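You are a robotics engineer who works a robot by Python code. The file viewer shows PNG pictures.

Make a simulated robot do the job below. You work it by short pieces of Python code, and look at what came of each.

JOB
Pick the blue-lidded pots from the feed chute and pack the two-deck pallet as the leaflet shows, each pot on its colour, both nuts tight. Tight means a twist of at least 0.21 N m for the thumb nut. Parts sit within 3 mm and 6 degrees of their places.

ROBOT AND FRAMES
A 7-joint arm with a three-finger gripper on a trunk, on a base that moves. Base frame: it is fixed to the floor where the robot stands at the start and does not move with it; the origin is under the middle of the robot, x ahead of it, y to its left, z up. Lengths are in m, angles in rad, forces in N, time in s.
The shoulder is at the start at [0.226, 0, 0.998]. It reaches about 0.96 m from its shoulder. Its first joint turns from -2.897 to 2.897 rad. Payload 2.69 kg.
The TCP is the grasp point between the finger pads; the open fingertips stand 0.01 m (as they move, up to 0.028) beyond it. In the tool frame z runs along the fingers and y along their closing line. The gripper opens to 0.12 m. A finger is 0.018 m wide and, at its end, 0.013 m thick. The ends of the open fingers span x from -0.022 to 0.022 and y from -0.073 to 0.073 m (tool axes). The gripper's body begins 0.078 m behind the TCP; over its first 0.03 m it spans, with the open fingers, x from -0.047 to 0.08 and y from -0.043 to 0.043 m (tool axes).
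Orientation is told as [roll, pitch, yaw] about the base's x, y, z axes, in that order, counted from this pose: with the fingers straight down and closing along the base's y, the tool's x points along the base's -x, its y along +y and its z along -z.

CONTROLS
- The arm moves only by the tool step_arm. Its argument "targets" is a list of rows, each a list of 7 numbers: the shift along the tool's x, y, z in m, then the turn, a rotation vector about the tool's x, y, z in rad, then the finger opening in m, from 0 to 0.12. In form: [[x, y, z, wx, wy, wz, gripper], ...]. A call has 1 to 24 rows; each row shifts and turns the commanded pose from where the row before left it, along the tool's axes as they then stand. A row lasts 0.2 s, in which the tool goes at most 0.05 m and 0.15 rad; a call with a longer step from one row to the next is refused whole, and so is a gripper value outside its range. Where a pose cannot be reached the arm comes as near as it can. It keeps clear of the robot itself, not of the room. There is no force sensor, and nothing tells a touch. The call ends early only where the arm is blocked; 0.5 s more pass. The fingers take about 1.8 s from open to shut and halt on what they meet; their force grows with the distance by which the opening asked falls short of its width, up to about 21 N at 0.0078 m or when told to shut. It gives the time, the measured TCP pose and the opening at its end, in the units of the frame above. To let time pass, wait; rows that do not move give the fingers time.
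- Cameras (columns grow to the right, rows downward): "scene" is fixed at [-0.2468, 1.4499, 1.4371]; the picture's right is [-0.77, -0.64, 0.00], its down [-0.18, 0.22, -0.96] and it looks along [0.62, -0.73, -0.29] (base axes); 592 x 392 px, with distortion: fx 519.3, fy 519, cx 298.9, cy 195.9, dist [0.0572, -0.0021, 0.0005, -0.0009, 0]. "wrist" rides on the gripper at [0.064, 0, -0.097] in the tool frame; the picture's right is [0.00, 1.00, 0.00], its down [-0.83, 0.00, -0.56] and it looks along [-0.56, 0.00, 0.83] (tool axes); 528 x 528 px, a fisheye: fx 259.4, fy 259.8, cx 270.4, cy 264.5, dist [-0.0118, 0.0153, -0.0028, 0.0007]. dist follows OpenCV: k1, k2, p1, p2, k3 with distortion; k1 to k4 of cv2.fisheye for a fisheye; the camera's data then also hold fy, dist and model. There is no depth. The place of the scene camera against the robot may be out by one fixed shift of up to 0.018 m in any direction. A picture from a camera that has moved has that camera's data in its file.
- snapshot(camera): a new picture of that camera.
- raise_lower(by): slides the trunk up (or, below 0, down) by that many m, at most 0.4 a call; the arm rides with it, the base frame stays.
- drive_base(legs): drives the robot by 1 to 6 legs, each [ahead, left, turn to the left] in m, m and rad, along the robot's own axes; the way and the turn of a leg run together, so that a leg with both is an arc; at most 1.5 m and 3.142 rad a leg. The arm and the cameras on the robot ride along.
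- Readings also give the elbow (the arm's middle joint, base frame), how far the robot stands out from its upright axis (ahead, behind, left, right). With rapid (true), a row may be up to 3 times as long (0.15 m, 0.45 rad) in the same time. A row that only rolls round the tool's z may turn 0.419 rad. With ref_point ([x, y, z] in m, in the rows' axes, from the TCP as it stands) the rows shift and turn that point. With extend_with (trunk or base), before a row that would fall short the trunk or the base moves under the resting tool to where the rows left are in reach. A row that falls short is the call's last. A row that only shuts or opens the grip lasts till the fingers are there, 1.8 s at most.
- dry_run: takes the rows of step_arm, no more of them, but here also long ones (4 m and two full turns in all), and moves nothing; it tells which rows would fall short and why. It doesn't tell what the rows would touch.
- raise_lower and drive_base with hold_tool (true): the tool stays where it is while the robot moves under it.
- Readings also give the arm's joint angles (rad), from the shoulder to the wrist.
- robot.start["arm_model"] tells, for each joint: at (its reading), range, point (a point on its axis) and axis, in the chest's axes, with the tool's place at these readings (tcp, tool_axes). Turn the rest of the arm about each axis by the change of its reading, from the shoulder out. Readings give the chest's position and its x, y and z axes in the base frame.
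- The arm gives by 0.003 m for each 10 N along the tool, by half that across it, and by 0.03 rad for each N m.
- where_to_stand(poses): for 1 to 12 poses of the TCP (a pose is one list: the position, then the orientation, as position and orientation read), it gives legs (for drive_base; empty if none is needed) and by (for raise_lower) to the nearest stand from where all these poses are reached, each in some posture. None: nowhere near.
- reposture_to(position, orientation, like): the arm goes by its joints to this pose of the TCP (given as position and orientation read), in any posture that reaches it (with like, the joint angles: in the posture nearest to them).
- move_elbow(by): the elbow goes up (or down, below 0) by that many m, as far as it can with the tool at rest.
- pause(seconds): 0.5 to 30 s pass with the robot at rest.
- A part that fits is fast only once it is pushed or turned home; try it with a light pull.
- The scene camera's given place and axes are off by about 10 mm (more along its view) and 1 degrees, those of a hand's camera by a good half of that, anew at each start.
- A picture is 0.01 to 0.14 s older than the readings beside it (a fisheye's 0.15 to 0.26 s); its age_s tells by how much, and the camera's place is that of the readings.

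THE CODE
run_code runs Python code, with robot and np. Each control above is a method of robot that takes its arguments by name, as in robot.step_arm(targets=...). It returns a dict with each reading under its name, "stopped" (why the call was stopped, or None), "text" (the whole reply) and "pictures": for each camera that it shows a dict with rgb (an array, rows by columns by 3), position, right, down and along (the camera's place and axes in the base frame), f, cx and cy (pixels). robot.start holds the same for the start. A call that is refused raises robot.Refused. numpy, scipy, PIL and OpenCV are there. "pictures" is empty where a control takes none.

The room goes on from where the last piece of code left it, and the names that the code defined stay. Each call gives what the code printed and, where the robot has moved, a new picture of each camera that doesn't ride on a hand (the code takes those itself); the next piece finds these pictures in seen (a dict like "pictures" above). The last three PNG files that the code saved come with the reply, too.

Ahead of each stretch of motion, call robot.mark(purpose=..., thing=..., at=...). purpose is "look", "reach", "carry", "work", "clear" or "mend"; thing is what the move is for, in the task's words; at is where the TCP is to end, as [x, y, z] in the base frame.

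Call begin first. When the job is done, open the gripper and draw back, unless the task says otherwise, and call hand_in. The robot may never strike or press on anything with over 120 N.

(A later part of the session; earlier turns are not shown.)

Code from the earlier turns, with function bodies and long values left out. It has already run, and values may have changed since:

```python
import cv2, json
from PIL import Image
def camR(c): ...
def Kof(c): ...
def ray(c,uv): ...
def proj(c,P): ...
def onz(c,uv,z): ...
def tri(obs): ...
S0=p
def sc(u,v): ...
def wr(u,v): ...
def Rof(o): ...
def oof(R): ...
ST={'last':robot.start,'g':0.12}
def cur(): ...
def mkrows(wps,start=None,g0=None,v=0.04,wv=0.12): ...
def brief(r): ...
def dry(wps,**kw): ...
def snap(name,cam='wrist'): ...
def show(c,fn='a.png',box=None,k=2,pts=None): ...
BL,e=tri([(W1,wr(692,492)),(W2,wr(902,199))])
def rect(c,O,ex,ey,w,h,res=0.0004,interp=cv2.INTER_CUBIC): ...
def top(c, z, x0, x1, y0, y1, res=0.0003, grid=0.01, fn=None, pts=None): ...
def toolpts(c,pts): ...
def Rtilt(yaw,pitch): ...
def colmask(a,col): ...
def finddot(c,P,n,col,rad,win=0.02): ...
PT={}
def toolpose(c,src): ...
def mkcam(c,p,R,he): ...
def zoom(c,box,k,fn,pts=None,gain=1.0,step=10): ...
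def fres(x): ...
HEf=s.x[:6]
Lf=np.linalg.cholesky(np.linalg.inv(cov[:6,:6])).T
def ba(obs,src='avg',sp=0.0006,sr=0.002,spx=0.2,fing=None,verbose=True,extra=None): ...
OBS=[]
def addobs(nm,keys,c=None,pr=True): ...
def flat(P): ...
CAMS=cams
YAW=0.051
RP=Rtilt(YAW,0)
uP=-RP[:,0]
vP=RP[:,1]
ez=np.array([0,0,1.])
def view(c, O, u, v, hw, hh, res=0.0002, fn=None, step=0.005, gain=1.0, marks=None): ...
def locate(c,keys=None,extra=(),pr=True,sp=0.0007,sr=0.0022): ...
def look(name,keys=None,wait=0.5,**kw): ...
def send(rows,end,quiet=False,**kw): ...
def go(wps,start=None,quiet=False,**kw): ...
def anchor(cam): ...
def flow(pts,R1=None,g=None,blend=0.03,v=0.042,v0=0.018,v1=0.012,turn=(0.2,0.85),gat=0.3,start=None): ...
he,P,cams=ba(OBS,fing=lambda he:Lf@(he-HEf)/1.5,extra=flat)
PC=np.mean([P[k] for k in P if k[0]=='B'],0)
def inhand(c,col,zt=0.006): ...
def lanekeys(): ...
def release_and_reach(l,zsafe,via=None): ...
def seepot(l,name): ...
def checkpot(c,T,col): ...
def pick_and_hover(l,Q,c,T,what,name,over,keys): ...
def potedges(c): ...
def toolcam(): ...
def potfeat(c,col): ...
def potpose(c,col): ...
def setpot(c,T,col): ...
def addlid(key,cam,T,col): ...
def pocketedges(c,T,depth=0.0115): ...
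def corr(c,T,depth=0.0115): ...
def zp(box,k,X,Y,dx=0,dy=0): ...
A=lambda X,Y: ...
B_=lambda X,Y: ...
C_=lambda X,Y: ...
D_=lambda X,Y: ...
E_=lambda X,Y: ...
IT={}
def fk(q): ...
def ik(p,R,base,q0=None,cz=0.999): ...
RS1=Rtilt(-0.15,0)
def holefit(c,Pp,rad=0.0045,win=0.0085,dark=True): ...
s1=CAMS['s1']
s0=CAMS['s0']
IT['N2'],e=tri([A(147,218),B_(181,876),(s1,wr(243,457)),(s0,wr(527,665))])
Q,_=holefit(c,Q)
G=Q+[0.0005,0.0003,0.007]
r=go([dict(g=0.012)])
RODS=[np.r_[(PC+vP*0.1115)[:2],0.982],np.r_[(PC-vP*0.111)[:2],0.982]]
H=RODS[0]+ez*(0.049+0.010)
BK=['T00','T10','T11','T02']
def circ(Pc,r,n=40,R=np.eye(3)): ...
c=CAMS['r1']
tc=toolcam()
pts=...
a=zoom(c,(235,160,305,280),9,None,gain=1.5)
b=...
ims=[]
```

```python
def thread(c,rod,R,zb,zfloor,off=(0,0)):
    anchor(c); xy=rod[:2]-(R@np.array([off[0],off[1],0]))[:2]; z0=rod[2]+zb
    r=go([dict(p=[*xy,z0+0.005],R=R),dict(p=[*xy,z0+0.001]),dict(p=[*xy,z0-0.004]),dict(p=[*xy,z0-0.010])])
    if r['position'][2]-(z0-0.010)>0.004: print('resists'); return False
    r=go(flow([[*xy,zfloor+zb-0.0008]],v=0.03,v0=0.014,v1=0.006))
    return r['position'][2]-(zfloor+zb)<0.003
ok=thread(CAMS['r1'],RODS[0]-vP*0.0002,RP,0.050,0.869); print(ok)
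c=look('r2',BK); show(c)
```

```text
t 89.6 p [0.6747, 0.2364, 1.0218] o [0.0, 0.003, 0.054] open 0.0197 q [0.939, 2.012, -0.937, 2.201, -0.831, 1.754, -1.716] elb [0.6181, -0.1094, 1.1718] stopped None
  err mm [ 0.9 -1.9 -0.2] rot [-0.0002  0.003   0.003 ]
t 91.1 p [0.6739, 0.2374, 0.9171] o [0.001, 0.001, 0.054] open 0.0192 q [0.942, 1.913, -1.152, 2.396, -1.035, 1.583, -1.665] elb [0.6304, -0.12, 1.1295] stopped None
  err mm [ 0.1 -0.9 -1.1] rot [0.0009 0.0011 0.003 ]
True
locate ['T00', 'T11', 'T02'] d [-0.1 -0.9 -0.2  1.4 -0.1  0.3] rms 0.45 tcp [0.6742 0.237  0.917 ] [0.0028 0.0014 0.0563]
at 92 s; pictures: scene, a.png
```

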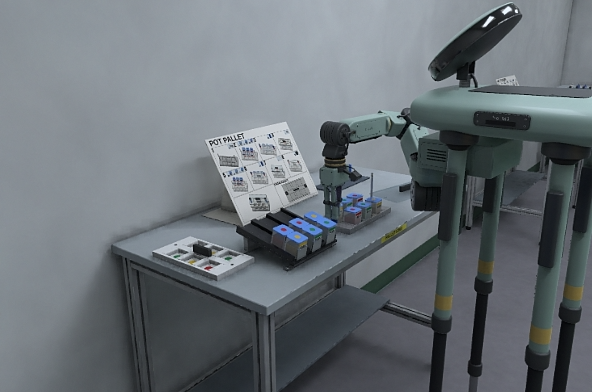

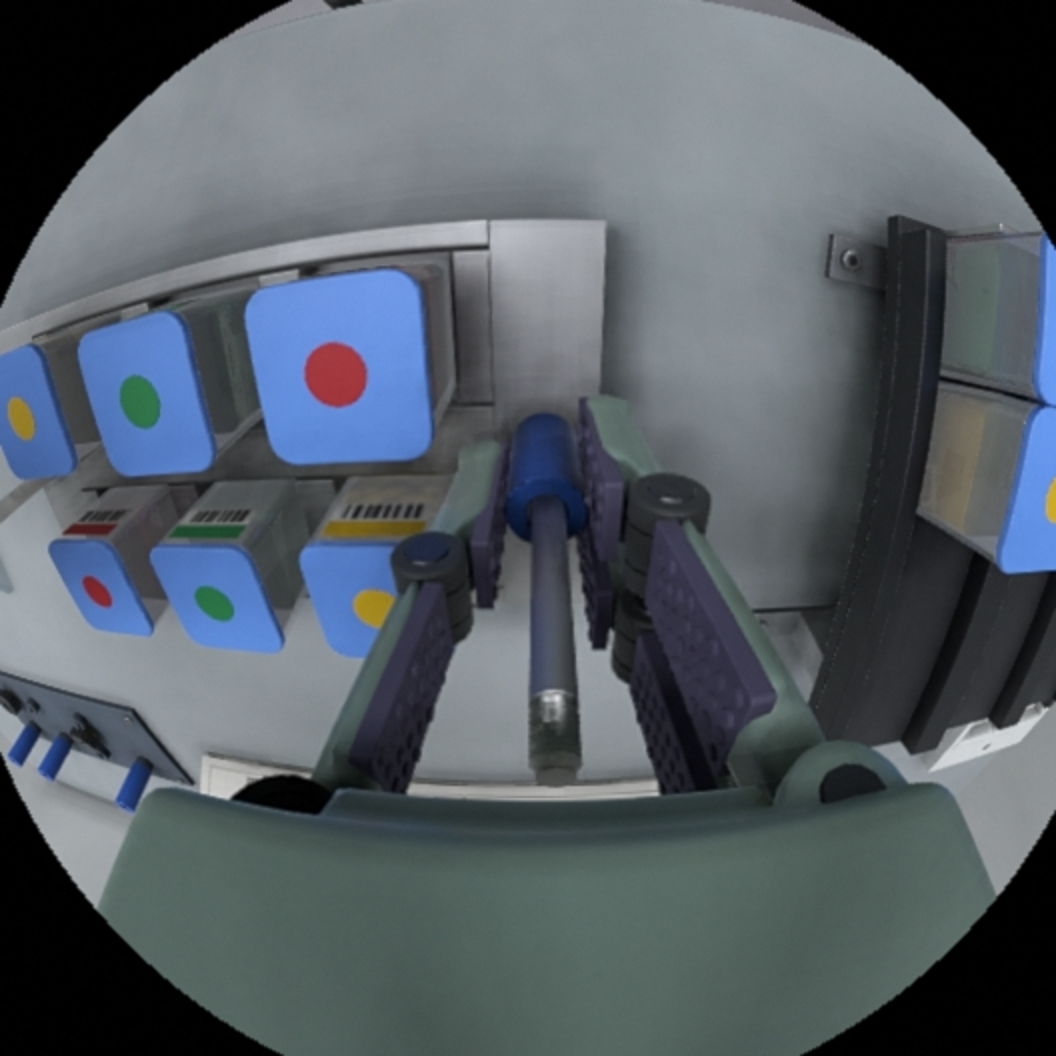

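```python
p,R=ST['cmd']; RS2=Rtilt(-0.55,0)
robot.mark(purpose='clear',thing='spacer on the left rod',at=[p[0],p[1],1.03])
go([dict(g=0.028)],quiet=True)
Q=IT['S2']
robot.mark(purpose='reach',thing='second blue spacer',at=list(Q+ez*0.007))
go(flow([[p[0],p[1],1.045],[0.84,0.02,1.04],Q+ez*0.085,Q+ez*0.042],RS2,g=0.032,blend=[0.028,0.05,0.025],turn=(0.25,0.85)))
c=look('s3',[]); Q,_=holefit(c,Q); print(Q); show(c,'a.png')
view(c,Q,np.array([1.,0,0]),np.array([0,1.,0]),0.02,0.02,0.00005,fn='b.png',marks=[('c',0,0,0.0045),('c',0,0,0.01)])
```

```text
t 96.1 p [0.9804, -0.1001, 0.9441] o [-0.003, 0.001, -0.552] open 0.0327 q [0.967, 1.813, -1.412, 1.134, -1.415, 1.817, -2.382] elb [0.6366, -0.1371, 1.0897] stopped None
  err mm [-0.4 -1.1 -0.3] rot [-0.002   0.0024 -0.002 ]
[ 0.9815 -0.1003  0.9024]
at 97 s; pictures: scene, a.png, b.png
```

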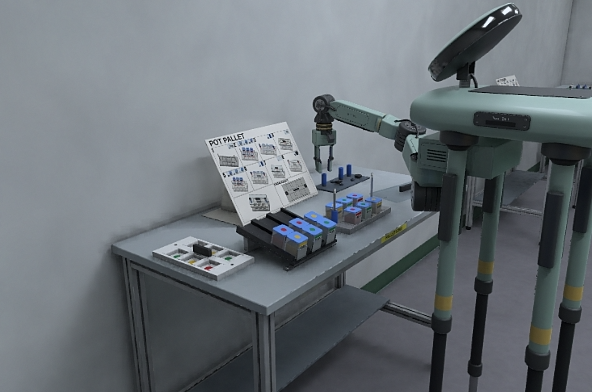

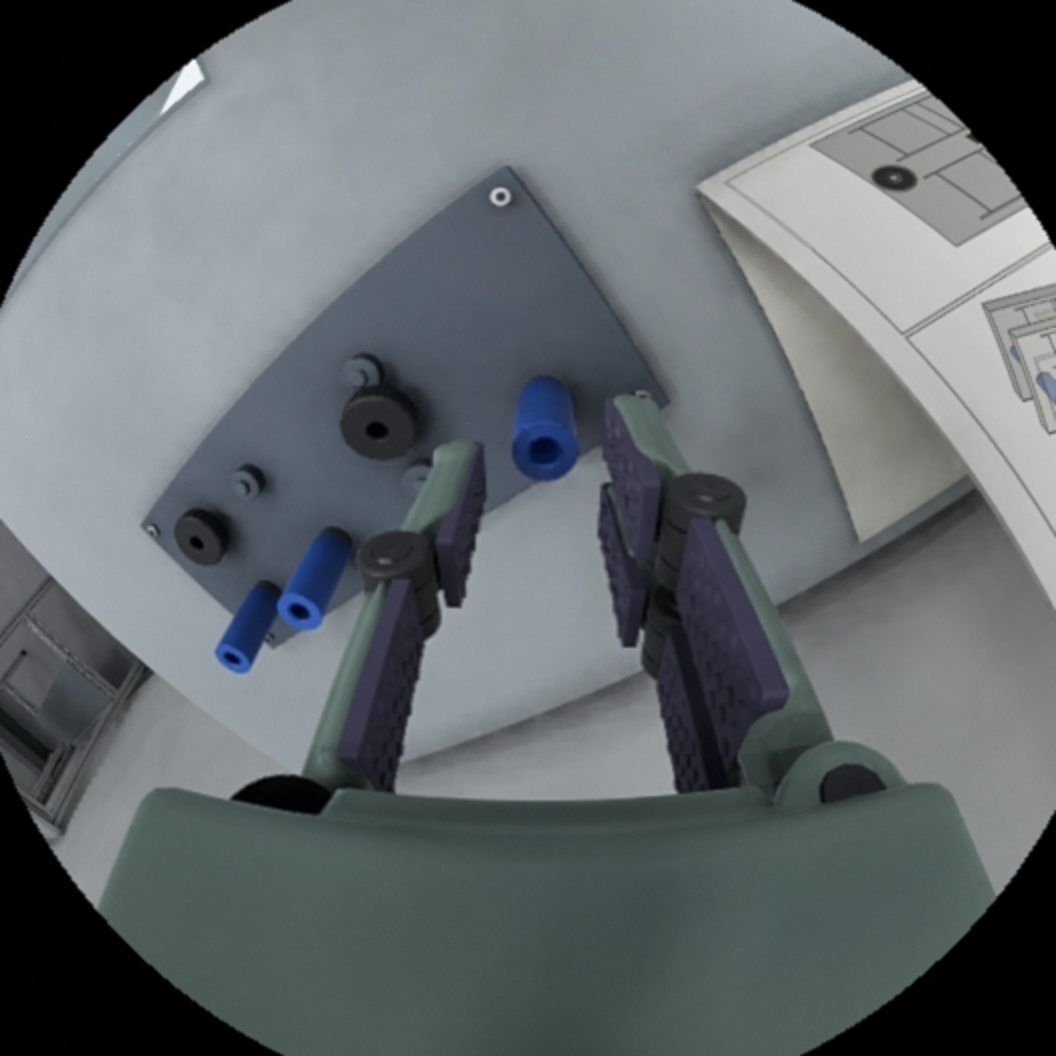

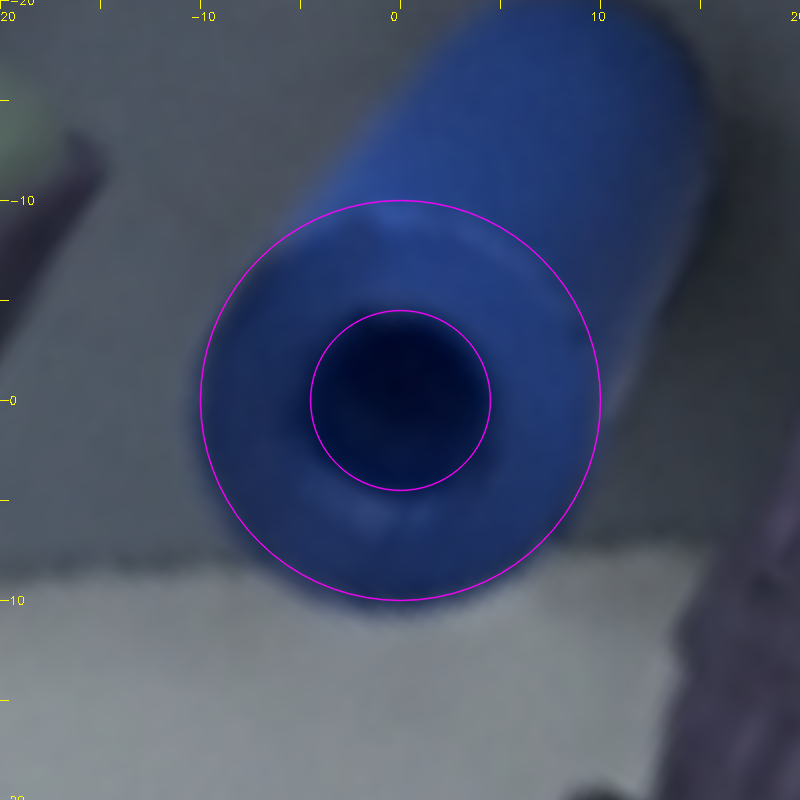

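```python
RM=Rtilt(YAW-np.pi/2,0)
RODS[1]=RODS[1]+vP*0.0005-uP*0.0005
def addlids(cam,zoff=0):
    for k,col in (('00','r'),('01','g'),('02','y'),('10','y'),('11','g'),('12','r')): addlid('T'+k,cam,P['B'+k],col)
addlids(CAMS['r1'])
def grip_spacer(c,Q,R):
    anchor(c); G=Q-R[:,0]*0.0005+ez*0.007
    go([dict(p=G+ez*0.017,R=R),dict(p=G+ez*0.005),dict(p=G)],quiet=True)
    r=go([dict(g=0.012)]); assert 0.016<r['opening']<0.021
    return G
G=grip_spacer(CAMS['s3'],Q,RS2)
H=RODS[1]+ez*(0.049+0.012)
robot.mark(purpose='carry',thing='blue spacer onto the right rod',at=[H[0],H[1],0.918])
wp=flow([G+ez*0.08,[0.85,-0.06,1.05],H+ez*0.02,H],RM,blend=[0.045,0.05,0.017],v0=0.012,turn=(0.15,0.88))
d=dry(wp,start=ST['cmd'])
if 'every row' in d['text']:
    go(wp); c=look('r3',BK); show(c,pts=proj(c,RODS))
```

```text
T00 lid offset [0.8 0.6]
T01 lid offset [ 1.4 -0.1]
T02 lid offset [-0.8 -0.3]
T10 lid offset [ 0.1 -0.6]
T11 lid offset [1.2 0. ]
T12 lid offset [ 0.2 -0.3]
t 98.6 p [0.9807, -0.1006, 0.9077] o [0.007, 0.006, -0.553] open 0.0195 q [0.988, 1.761, -1.435, 1.182, -1.435, 1.768, -2.368] elb [0.6297, -0.1431, 1.0698] stopped None
  err mm [-1.2 -0.  -1.7] rot [ 0.0091  0.0014 -0.003 ]
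15 every row is in reach
t 102.0 p [0.6833, 0.0173, 1.0422] o [0.001, -0.003, -1.519] open 0.0195 q [1.609, 1.948, -0.899, 2.131, -0.866, 1.871, -0.857] elb [0.4228, -0.1961, 1.1496] stopped None
  err mm [-1.3  0.5 -0.8] rot [-0.0029 -0.0012  0.0008]
locate ['T11', 'T02', 'T01', 'T12'] d [ 0.9  0.2 -0.3  0.1 -1.  -0.8] rms 0.17 tcp [0.6846 0.0175 1.0418] [ 0.0028 -0.0001 -1.5164]
at 103 s; pictures: scene, a.png
```

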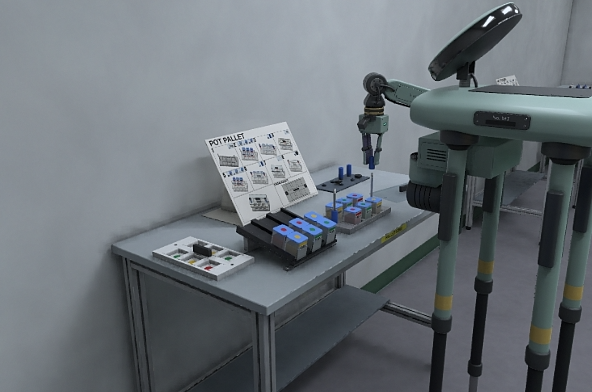

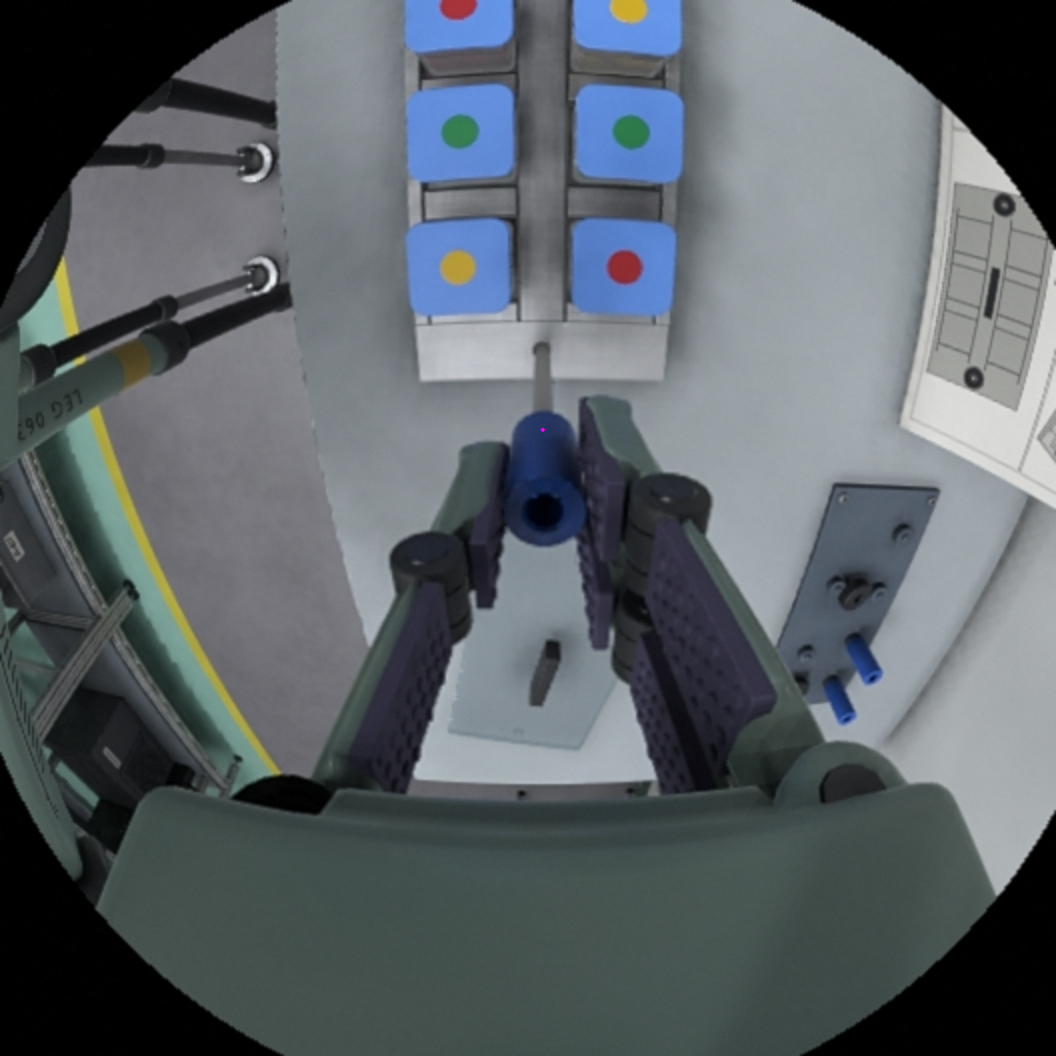

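```python
TK=['T00','T01','T02','T10','T11','T12']
for n,ks in (('p1',['B01','B02','B12']),('h2',['B01','B02','B12','T00']),('h3',['B01','B02','T00','T11']),('h4',['T00','T10']),('h5',['T02','T11']),('h6',['T00','T01','T02','T10']),('r1',TK),('r2',['T00','T01','T02','T11','T12']),('r3',TK),('a3',['L10','L11','L12','L13','L20']),('a5',['L20','L21','L22','L23']),('a2',['B02','B10','L10','L20','L21'])):
    addobs(n,ks,CAMS[n],pr=False)
for k in ('S2','S3','S4'):
    PT[k]=dict(P=IT[k])
    for n in ('s1','s2','s3','r3','s0'):
        if (k=='S2' and n in('r3','s0')): continue
        Q_,uv=holefit(CAMS[n],IT[k]); OBS.append((n,k,uv,0.45)); print(n,k,np.round((Q_-IT[k])*1e3,1),end='; ')
def flat(P):
    z=np.array([P[k][2] for k in P if k[0]=='B']); t=np.array([P[k][2] for k in P if k[0]=='T']); return np.r_[(z-z.mean())/0.0001,(t-t.mean())/0.0002]
he,P2,cams=ba(OBS,fing=lambda he:Lf@(he-HEf)/1.5,extra=flat,sp=0.0007,spx=0.22)
for k in sorted(P2): print(k,P2[k],np.round((P2[k]-PT[k]['P'])*1e3,1))
```

```text
s1 S2 [0.4 0.1 0. ]; s2 S2 [ 0.9 -1.2  0. ]; s3 S2 [ 0.7 -1.3  0. ]; s1 S3 [ 0.  -0.9  0. ]; s2 S3 [ 0.  -1.2  0. ]; s3 S3 [ 0.6 -2.9  0. ]; r3 S3 [ 1.5 -2.1  0. ]; s0 S3 [ 1.  -0.4  0. ]; s1 S4 [ 0.1 -0.7  0. ]; s2 S4 [ 0.  -0.7  0. ]; s3 S4 [ 0.5 -3.1  0. ]; r3 S4 [ 1.9 -2.   0. ]; s0 S4 [ 0.7 -0.7  0. ]; avg cost 30.7 n 181 he [ 0.0029 -0.0005 -0.0033 -0.0023 -0.0025  0.0053] sd [0.0006 0.0002 0.0012 0.0013 0.0017 0.0012]
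   a2 [-0.2  0.6  0.2  0.9 -0.4  0.7]
   a3 [ 0.1  0.2  0.3  0.4 -1.  -0.2]
   a5 [ 0.2 -0.3 -0.1 -0.   0.3 -0.7]
   g1 [-0.1 -0.5 -0.3 -0.1  0.8  0.5]
   h1 [ 0.5 -0.1  0.2 -0.2 -0.3  0.1]
   h2 [ 0.1  0.1 -0.4  0.2  0.5 -0.9]
   h3 [-0.4  0.2  0.3 -0.1 -0.4 -2.8]
   h4 [-0.2  0.1  0.1  0.1  1.3 -1.3]
   h5 [-0.3  1.   0.5 -1.   1.1  5. ]
   h6 [ 0.1  0.3 -0.4 -0.2 -1.4 -0.3]
   p1 [ 0.2 -0.2  0.1 -0.1  0.  -0.7]
   r1 [-0.2  0.2 -0.2  0.5  0.1  0.9]
   r2 [-0.2 -1.1  0.   0.8 -0.3  1.1]
   r3 [ 1.  -0.6 -0.5 -0.1 -0.3 -0.6]
   s0 [ 0.1 -0.1  0.1 -0.1 -0.2 -0.1]
   s1 [ 0.2 -0.5  0.1 -0.3 -0.2 -0.2]
   s2 [-0.2  0.3  0.6 -0.9 -0.2  0.1]
   s3 [-0.1  0.  -0.5  0.6  0.1 -0. ]
   w0 [-0.1  0.4 -0.2  1.   0.7  0.7]
   w1 [ 0.1 -0.9 -0.6 -1.6  2.6 -1.8]
   w3 [  3.1  -2.8  -0.7   0.3 -12.4   2.1]
   w4c [-0.3 -0.3  0.  -0.6  0.2 -0.2]
B00 [0.6405 0.1868 0.8572] [-0.  -0.3 -0.1]
B01 [0.6436 0.125  0.8572] [-0.  -0.4 -0.1]
B02 [0.6466 0.0631 0.8573] [-0.1 -0.5 -0.1]
B10 [0.7123 0.1903 0.8572] [-0.  -0.3 -0.1]
B11 [0.7154 0.1284 0.8572] [ 0.  -0.4 -0.1]
B12 [0.7184 0.0665 0.8572] [ 0.1 -0.5 -0.1]
L00 [0.5981 0.3769 0.9283] [-0.  -0.1 -0.1]
L01 [0.6428 0.379  0.9379] [ 0.  -0.1 -0.1]
L02 [0.6876 0.3811 0.9475] [ 0.1 -0.2 -0.1]
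L03 [0.7325 0.3833 0.957 ] [ 0.1 -0.2 -0.1]
L10 [0.5948 0.4425 0.9283] [-0.  -0.2 -0.1]
L11 [0.6395 0.4447 0.938 ] [ 0.1 -0.1 -0.2]
L12 [0.6843 0.4469 0.9475] [-0.  -0.3  0.1]
L13 [0.7292 0.4492 0.957 ] [ 0.2 -0.1 -0.2]
L20 [0.5914 0.5087 0.9283] [-0.  -0.1 -0.2]
L21 [0.6363 0.5108 0.9379] [ 0.1 -0.  -0.2]
L22 [0.6811 0.5129 0.9475] [ 0.2  0.1 -0.3]
L23 [0.7259 0.5152 0.957 ] [ 0.3  0.2 -0.3]
S2 [ 0.9805 -0.0997  0.9041] [-0.3 -0.7  1.7]
S3 [ 0.9866 -0.2196  0.9035] [-0.5 -0.8  1.2]
S4 [ 0.9897 -0.2798  0.9032] [-0.4 -0.7  1. ]
T00 [0.6412 0.187  0.9073] [-0.1 -0.8 -0. ]
T01 [0.6449 0.1246 0.9074] [-0.1 -0.8  0.1]
T02 [0.6457 0.0624 0.9073] [-0.2 -0.9 -0. ]
T10 [0.7122 0.1894 0.9075] [-0.2 -0.6  0.1]
T11 [0.7168 0.1281 0.9074] [ 0.2 -0.8  0. ]
T12 [0.7187 0.0659 0.9074] [ 0.1 -0.9  0. ]
at 103 s; pictures: none, as the robot has not moved
```

```python
HE=he; CAMS.update(cams)
for k in P2: PT[k]['P']=P2[k]; P[k]=P2[k]
for k in TK: PT[k]['sd']=0.25
for k in ('S2','S3','S4'): IT[k]=P2[k]
FRONT=[P['L00'].copy(),P['L10'].copy(),P['L20'].copy()]
PC=np.mean([P[k] for k in P if k[0]=='B'],0); print(PC, np.arctan2(*(-(P['B00']+P['B10']-P['B02']-P['B12'])[0],(P['B00']+P['B10']-P['B02']-P['B12'])[1])))
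r0,e=tri([(CAMS['h3'],zp((400,200),8,349,346)),(CAMS['h5'],zp((440,320),8,278,793,0,480)),(CAMS['w3'],wr(313,229))]); print(r0,e,(r0-PC)@np.c_[uP,vP])
r1,e=tri([(CAMS['h6'],zp((85,205),8,611,342,480)),(CAMS['h5'],zp((45,320),8,668,792,480,480))]); print(r1,e,(r1-PC)@np.c_[uP,vP])
RODS=[np.r_[(PC+vP*0.1117)[:2],0.982],np.r_[(PC-vP*0.1112)[:2],0.982]]
ims=[]
for n,i in (('h3',0),('h5',0),('w3',0),('h6',1),('h5',1),('h2',1),('r1',1),('r3',1)):
    ims.append(np.vstack([view(CAMS[n],RODS[i],uP,vP,0.009,0.009,0.0001,marks=[('c',0,0,0.003)],gain=1.2),view(CAMS[n],RODS[i]-ez*0.113,uP,vP,0.009,0.009,0.0001,marks=[('c',0,0,0.004)],gain=1.2)]))
Image.fromarray(np.hstack(ims)).save('b.png')
def spacer_overlay(c,rod,zt=0.0065,zb=0.0485,zbase=0.869,fn='a.png'):
    tc=toolcam()
    pts=np.vstack([proj(tc,circ(np.array([0,0,zt]),0.010)),proj(tc,circ(np.array([0,0,zt]),0.0046)),proj(tc,circ(np.array([0,0,zb]),0.010))])
    a=zoom(c,(235,160,305,280),9,None,gain=1.5); b=zoom(c,(235,160,305,280),9,None,pts=np.vstack([pts,proj(c,circ(np.r_[rod[:2],zbase],0.004,16)),proj(c,circ(rod-ez*0.015,0.004,16))]),gain=1.5)
    Image.fromarray(np.hstack([a,b])).save(fn)
spacer_overlay(CAMS['r3'],RODS[1])
```

```text
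[0.6795 0.1267 0.8572] 0.04929531181651599
[0.6737 0.2392 0.9818] [array([ 1. , -2.1]), array([-0.5,  0.5]), array([0.1, 0.5])] [-0.0001  0.1127]
[0.6835 0.0169 0.983 ] [array([-0.1, -0.1]), array([0.1, 0. ])] [-0.0016 -0.1099]
at 103 s; pictures: b.png, a.png
```

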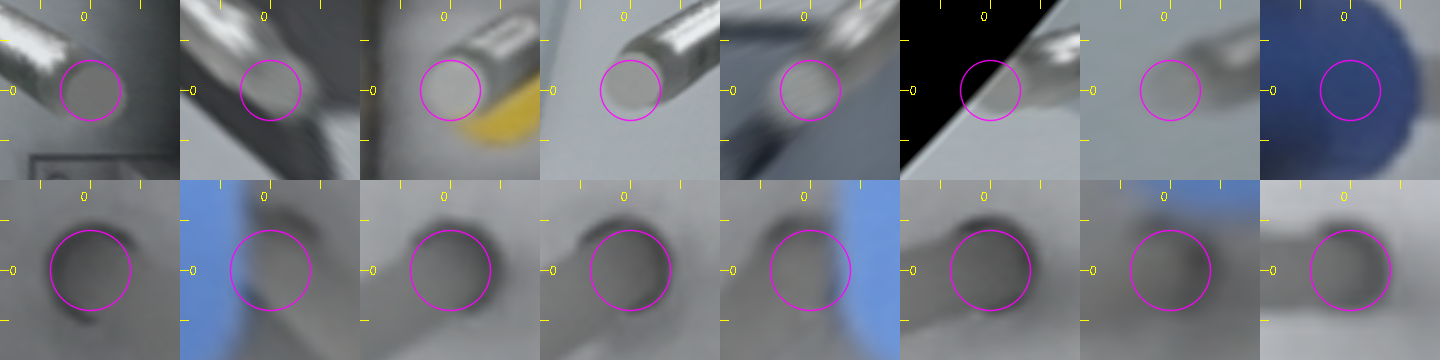

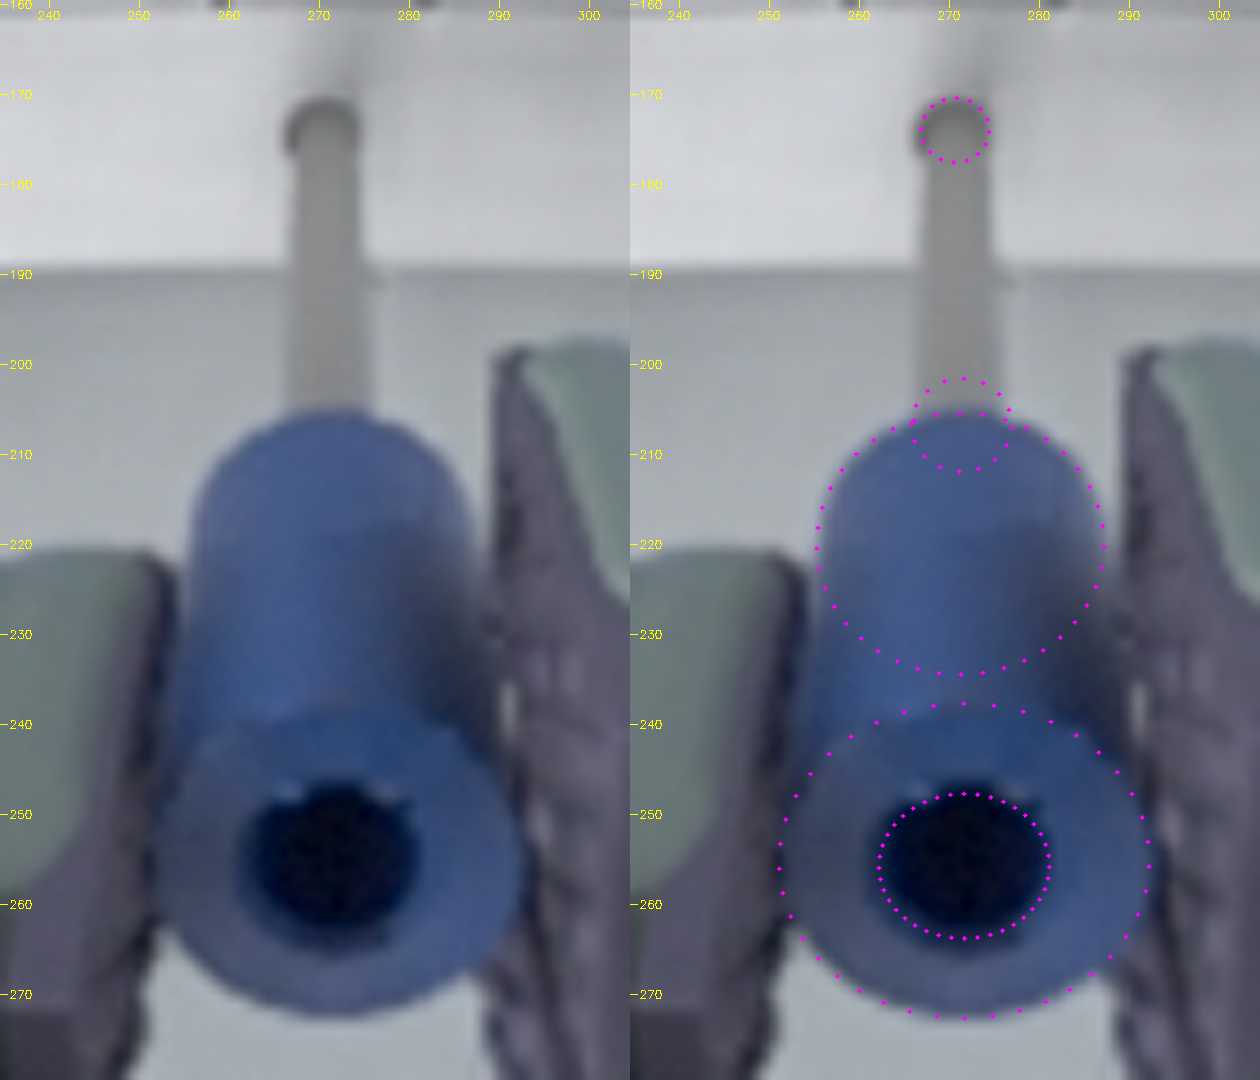

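```python
YP=0.0493; RP=Rtilt(YP,0); uP=-RP[:,0]; vP=RP[:,1]; RM=Rtilt(YP-np.pi/2,0)
RODS=[np.r_[(PC+vP*0.1117)[:2],0.982],np.r_[(PC-vP*0.1113-uP*0.0002)[:2],0.982]]
print(dry([dict(p=[*RODS[1][:2],0.916],R=RM)],start=ST['cmd'])['text'])
ok=thread(CAMS['r3'],RODS[1],RM,0.048,0.869,off=(0.0002,0)); print(ok)
BK=TK
c=look('r4',BK); show(c)
```

```text
4 every row is in reach
every row is in reach
t 103.8 p [0.6841, 0.0138, 1.0199] o [-0.003, 0.001, -1.524] open 0.0195 q [1.616, 1.915, -0.934, 2.176, -0.901, 1.845, -0.85] elb [0.4216, -0.2029, 1.1386] stopped None
  err mm [-0.7 -1.5 -0.1] rot [ 0.0009  0.003  -0.0025]
t 105.2 p [0.6844, 0.015, 0.9179] o [0.001, -0.003, -1.523] open 0.0191 q [1.641, 1.794, -1.136, 2.365, -1.103, 1.7, -0.812] elb [0.4154, -0.2194, 1.0899] stopped None
  err mm [-0.4 -0.3  1.7] rot [-0.0029 -0.0011 -0.0015]
True
locate ['T01', 'T02', 'T11', 'T12'] d [ 0.5 -0.  -0.4  0.2  0.1 -1.1] rms 0.14 tcp [0.6845 0.015  0.9162] [ 0.0014  0.0007 -1.5227]
at 106 s; pictures: scene, a.png
```

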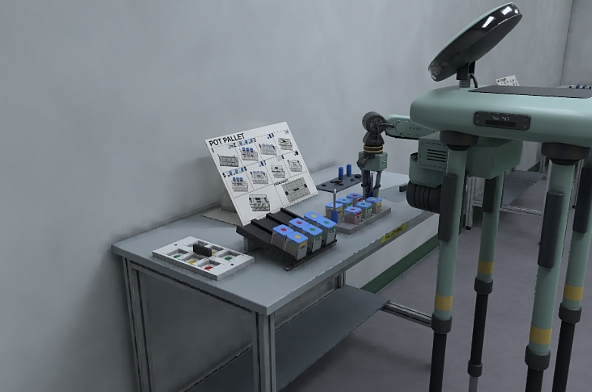

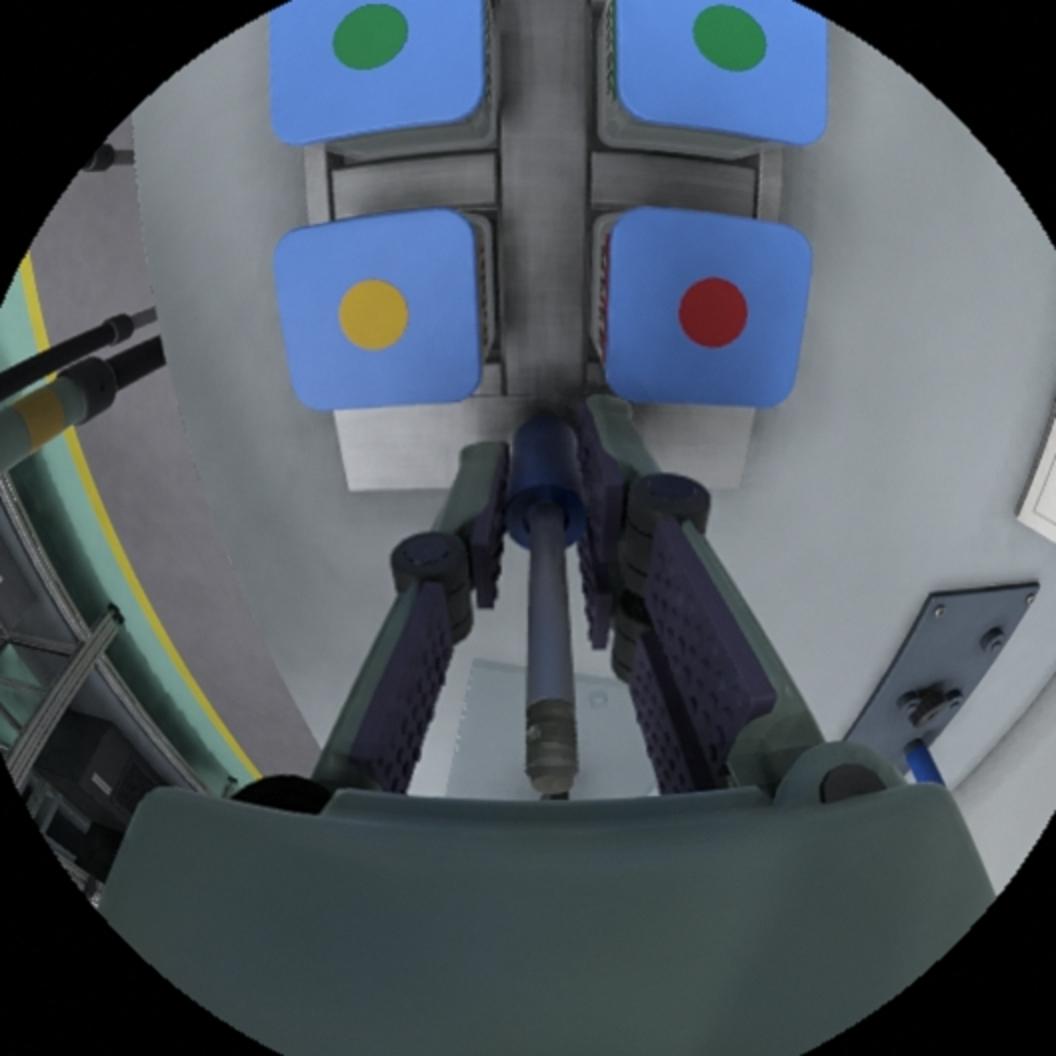

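```python
hn,e=tri([(CAMS['a3'],wr(839,537)),(CAMS['r1'],wr(1027,455)),(CAMS['a2'],wr(915,533))]); print(hn,e)
hf,e=tri([(CAMS['a5'],wr(679,700)),(CAMS['r1'],wr(934,651)),(CAMS['w3'],wr(906,510))]); print(hf,e)
hh,e=tri([(CAMS['r1'],wr(990,573)),(CAMS['w0'],wr(785,727)),(CAMS['w3'],wr(970,440))]); print(hh,e)
DC=(hn+hf)/2; dyaw=np.arctan2(*(hf-hn)[[1,0]]); print(DC,dyaw,np.linalg.norm(hf-hn))
a=view(CAMS['r1'],np.r_[DC[:2],0.865],np.array([1.,0,0]),np.array([0,1.,0]),0.09,0.15,0.0004);b=view(CAMS['w0'],np.r_[DC[:2],0.865],np.array([1.,0,0]),np.array([0,1.,0]),0.09,0.15,0.0004)
Image.fromarray(np.hstack([a,b])).save('a.png')
p,R=ST['cmd']; RD=Rtilt(dyaw,0)
pre=np.r_[DC[:2],0.945]
wp=flow([[p[0],p[1],1.05],[0.73,0.3,1.045],[DC[0]-0.02,DC[1]-0.07,1.0],pre],RD,g=0.03,blend=[0.028,0.06,0.04],turn=(0.17,0.8))
print(len(wp)); dry(wp,start=ST['cmd']); 
for z in (0.89,0.96,1.0): print(ik(np.r_[DC[:2],z],RD,[0.181,0.13,0],cz=0.997))
```

```text
[0.7008 0.6373 0.8657] [array([ 0.2, -0.1]), array([-0.1, -0.2]), array([-0.1,  0.3])]
[0.922  0.6498 0.8668] [array([-0.1, -0.1]), array([-0.3, -0.2]), array([0.4, 0.3])]
[0.8195 0.6554 0.874 ] [array([-0.7,  1.6]), array([-0.1, -0. ]), array([ 1. , -1.6])]
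[0.8114 0.6435 0.8662] 0.05650467227062474 0.22150248021062993
26
26 every row is in reach
(array([-0.3985,  1.85  , -1.6787,  0.9948, -1.2787,  1.6341, -1.8105]), np.float64(2.088928014575681e-12))
(array([-0.4526,  1.85  , -1.4708,  0.8641, -1.4182,  1.8254, -1.8476]), np.float64(1.356204182230254e-13))
(array([-0.5048,  1.9226, -1.507 ,  0.7476, -1.3704,  1.8685, -1.9041]), np.float64(3.4315014402595875e-05))
at 106 s; pictures: scene, a.png
```

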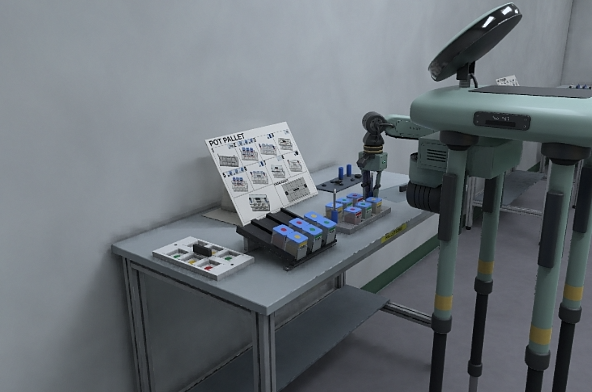

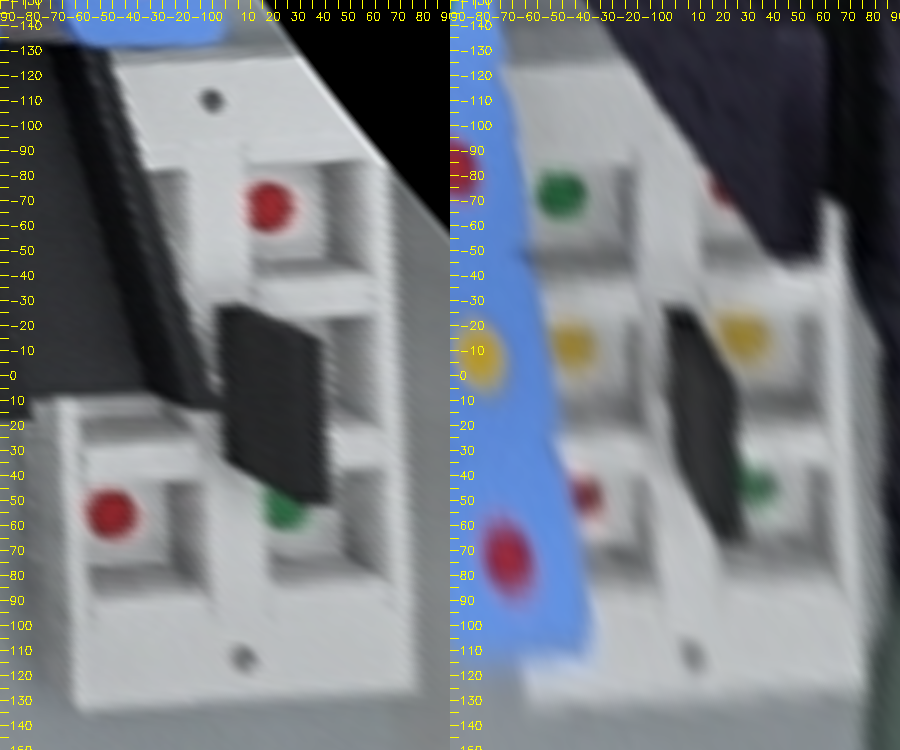

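```python
robot.mark(purpose='clear',thing='spacer on the right rod',at=[p[0],p[1],1.03])
go([dict(g=0.028)],quiet=True)
robot.mark(purpose='reach',thing='upper deck, by its handle',at=[DC[0],DC[1],0.896])
pre=np.r_[DC[:2],0.955]
wp=flow([[p[0],p[1],1.05],[0.73,0.3,1.045],[DC[0]-0.02,DC[1]-0.07,1.005],pre],RD,g=0.032,blend=[0.028,0.06,0.04],turn=(0.17,0.8),v=0.047)
print(len(wp)); go(wp)
c=look('d1',[]); show(c)
```

```text
26
t 112.4 p [0.8111, 0.642, 0.959] o [0.003, -0.003, 0.058] open 0.0325 q [-0.443, 1.89, -1.557, 0.876, -1.332, 1.78, -1.85] elb [0.7036, 0.3083, 1.1097] stopped None
  err mm [-0.3 -1.5  4. ] rot [ 0.0032 -0.0028  0.0015]
at 113 s; pictures: scene, a.png
```

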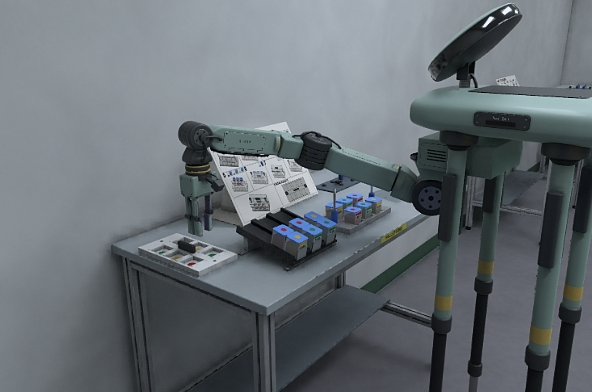

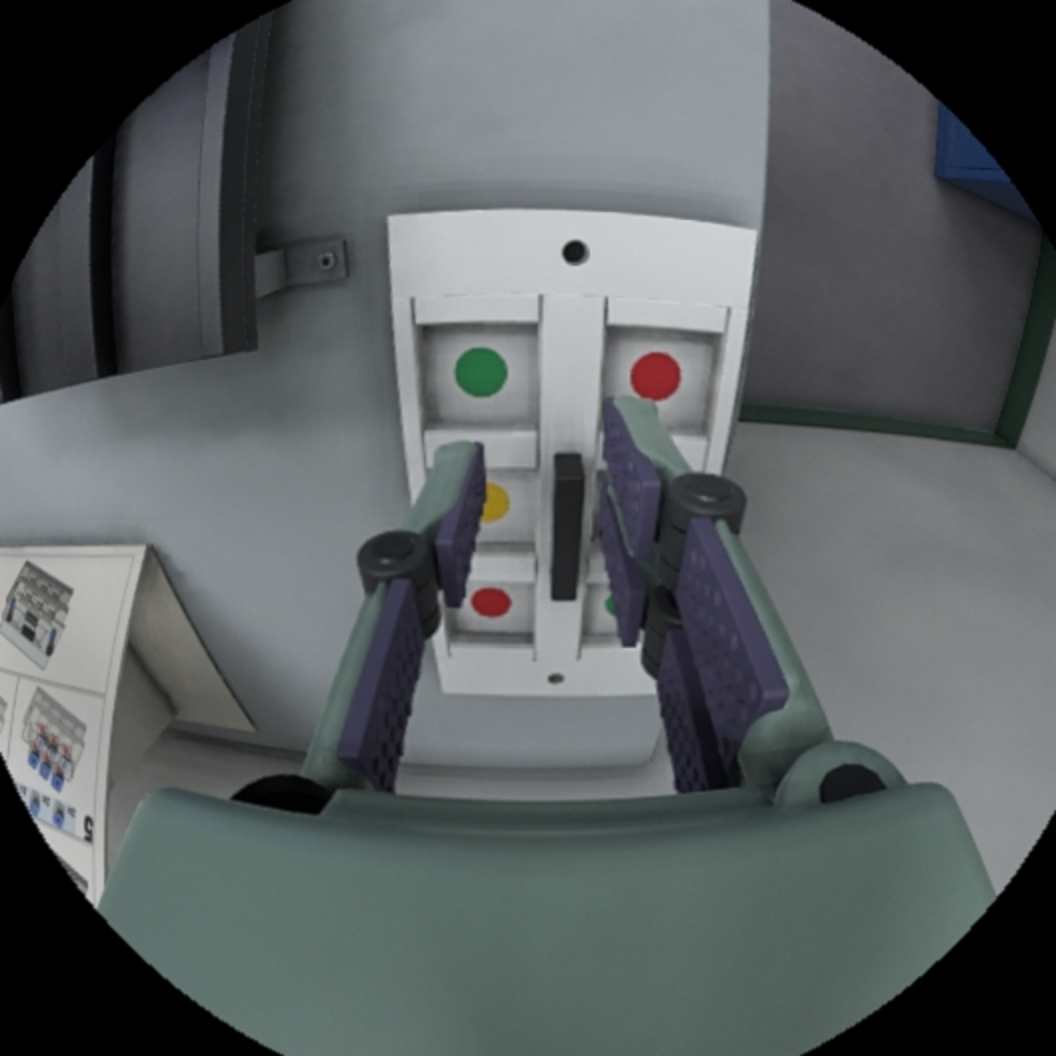

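```python
d1=CAMS['d1']; print(d1['tp'],oof(d1['tR']),ST['last']['position'])
for n in ('a2',): pass
hn,e=tri([(CAMS['a3'],wr(839,537)),(CAMS['r1'],wr(1027,455)),(CAMS['a2'],wr(915,533)),(d1,wr(575,252))]); print(hn,e)
hf,e=tri([(CAMS['a5'],wr(679,700)),(CAMS['r1'],wr(934,651)),(CAMS['w3'],wr(906,510)),(d1,wr(556,678))]); print(hf,e)
print('red near',tri([(CAMS['a3'],wr(848,572)),(CAMS['r1'],wr(1022,501)),(CAMS['a2'],wr(913,567)),(d1,wr(655,376))]))
print('red far',tri([(CAMS['r1'],wr(923,610)),(CAMS['w3'],wr(895,464)),(d1,wr(491,602))]))
print('corner',tri([(CAMS['r1'],wr(878,669)),(CAMS['a5'],wr(608,710)),(d1,wr(442,693))]))
zoom(d1,(180,90,390,360),4,'a.png')
zoom(CAMS['r1'],(425,205,528,345),7,'b.png')
```

```text
[0.8112 0.6429 0.9578] [ 0.0051 -0.0033  0.0594] [0.8111, 0.642, 0.9591]
[0.7285 0.6629 0.8428] [array([0.5, 2.2]), array([-6.3,  9.2]), array([-3.7,  2.4]), array([ 14.4, -32.1])]
[0.9354 0.6568 0.8676] [array([1.7, 3.2]), array([-0.9,  4.4]), array([-0.3,  5.3]), array([ -0.4, -23.9])]
red near (array([0.7786, 0.7021, 0.8356]), [array([0.1, 3. ]), array([-5.4,  8.7]), array([-2.8,  2.8]), array([ 13.2, -31.5])])
red far (array([0.8955, 0.6242, 0.8528]), [array([-0.4,  6.8]), array([-0.1,  7.2]), array([  1.3, -26.7])])
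corner (array([0.9663, 0.5943, 0.8631]), [array([-1.5,  6.3]), array([2.4, 3.8]), array([ -0.6, -17.7])])
at 113 s; pictures: a.png, b.png
```

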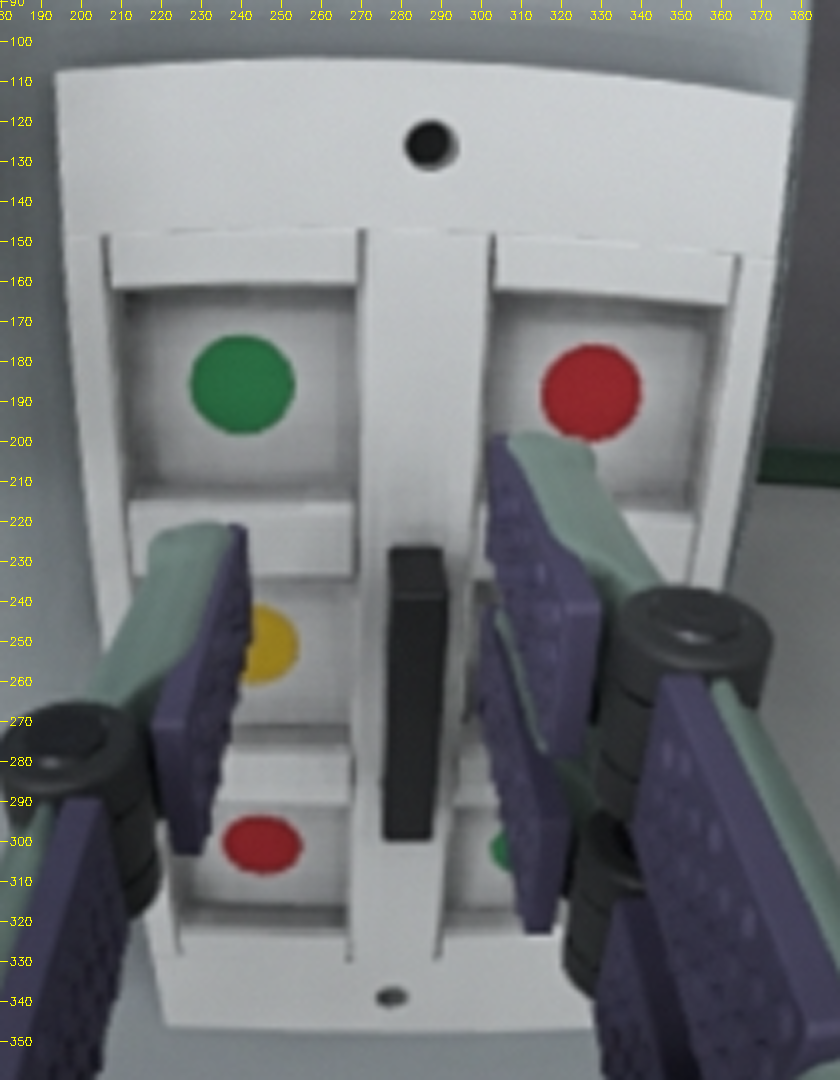

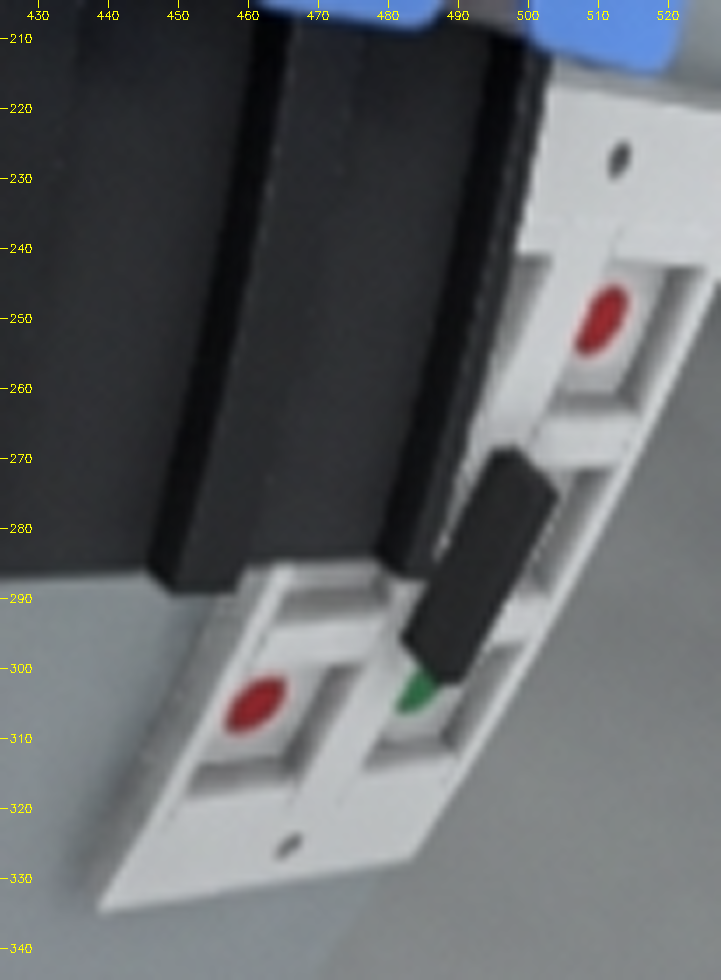

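```python
sn=snap('sc113','scene')
a=zoom(S0,(120,110,450,300),4,None,step=20); b=zoom(sn,(120,110,450,300),4,None,step=20); Image.fromarray(np.vstack([a,b])).save('a.png')
print('leaflet corner seen',onz(d1,wr(150,545),0.848),'earlier',BL)
for z in (0.862,0.866):
    h=onz(d1,[zp((180,90),4,431,145),zp((180,90),4,392,997)],z); print(z,h,np.linalg.norm(h[1]-h[0]),np.arctan2(*(h[1]-h[0])[[1,0]]))
print(onz(d1,[zp((180,90),4,242,385),zp((180,90),4,591,392),zp((180,90),4,262,845)],0.854))
```

```text
leaflet corner seen [[0.9098 0.4048 0.848 ]] earlier [0.9139 0.4119 0.8469]
0.862 [[0.7553 0.6522 0.862 ]
 [0.9815 0.6607 0.862 ]] 0.22640248809188715 0.037292148481671956
0.866 [[0.7551 0.6519 0.866 ]
 [0.9767 0.6602 0.866 ]] 0.2217788064696801 0.03729214848167212
[[0.8065 0.6181 0.854 ]
 [0.8035 0.6896 0.854 ]
 [0.9299 0.6226 0.854 ]]
at 113 s; pictures: a.png
```

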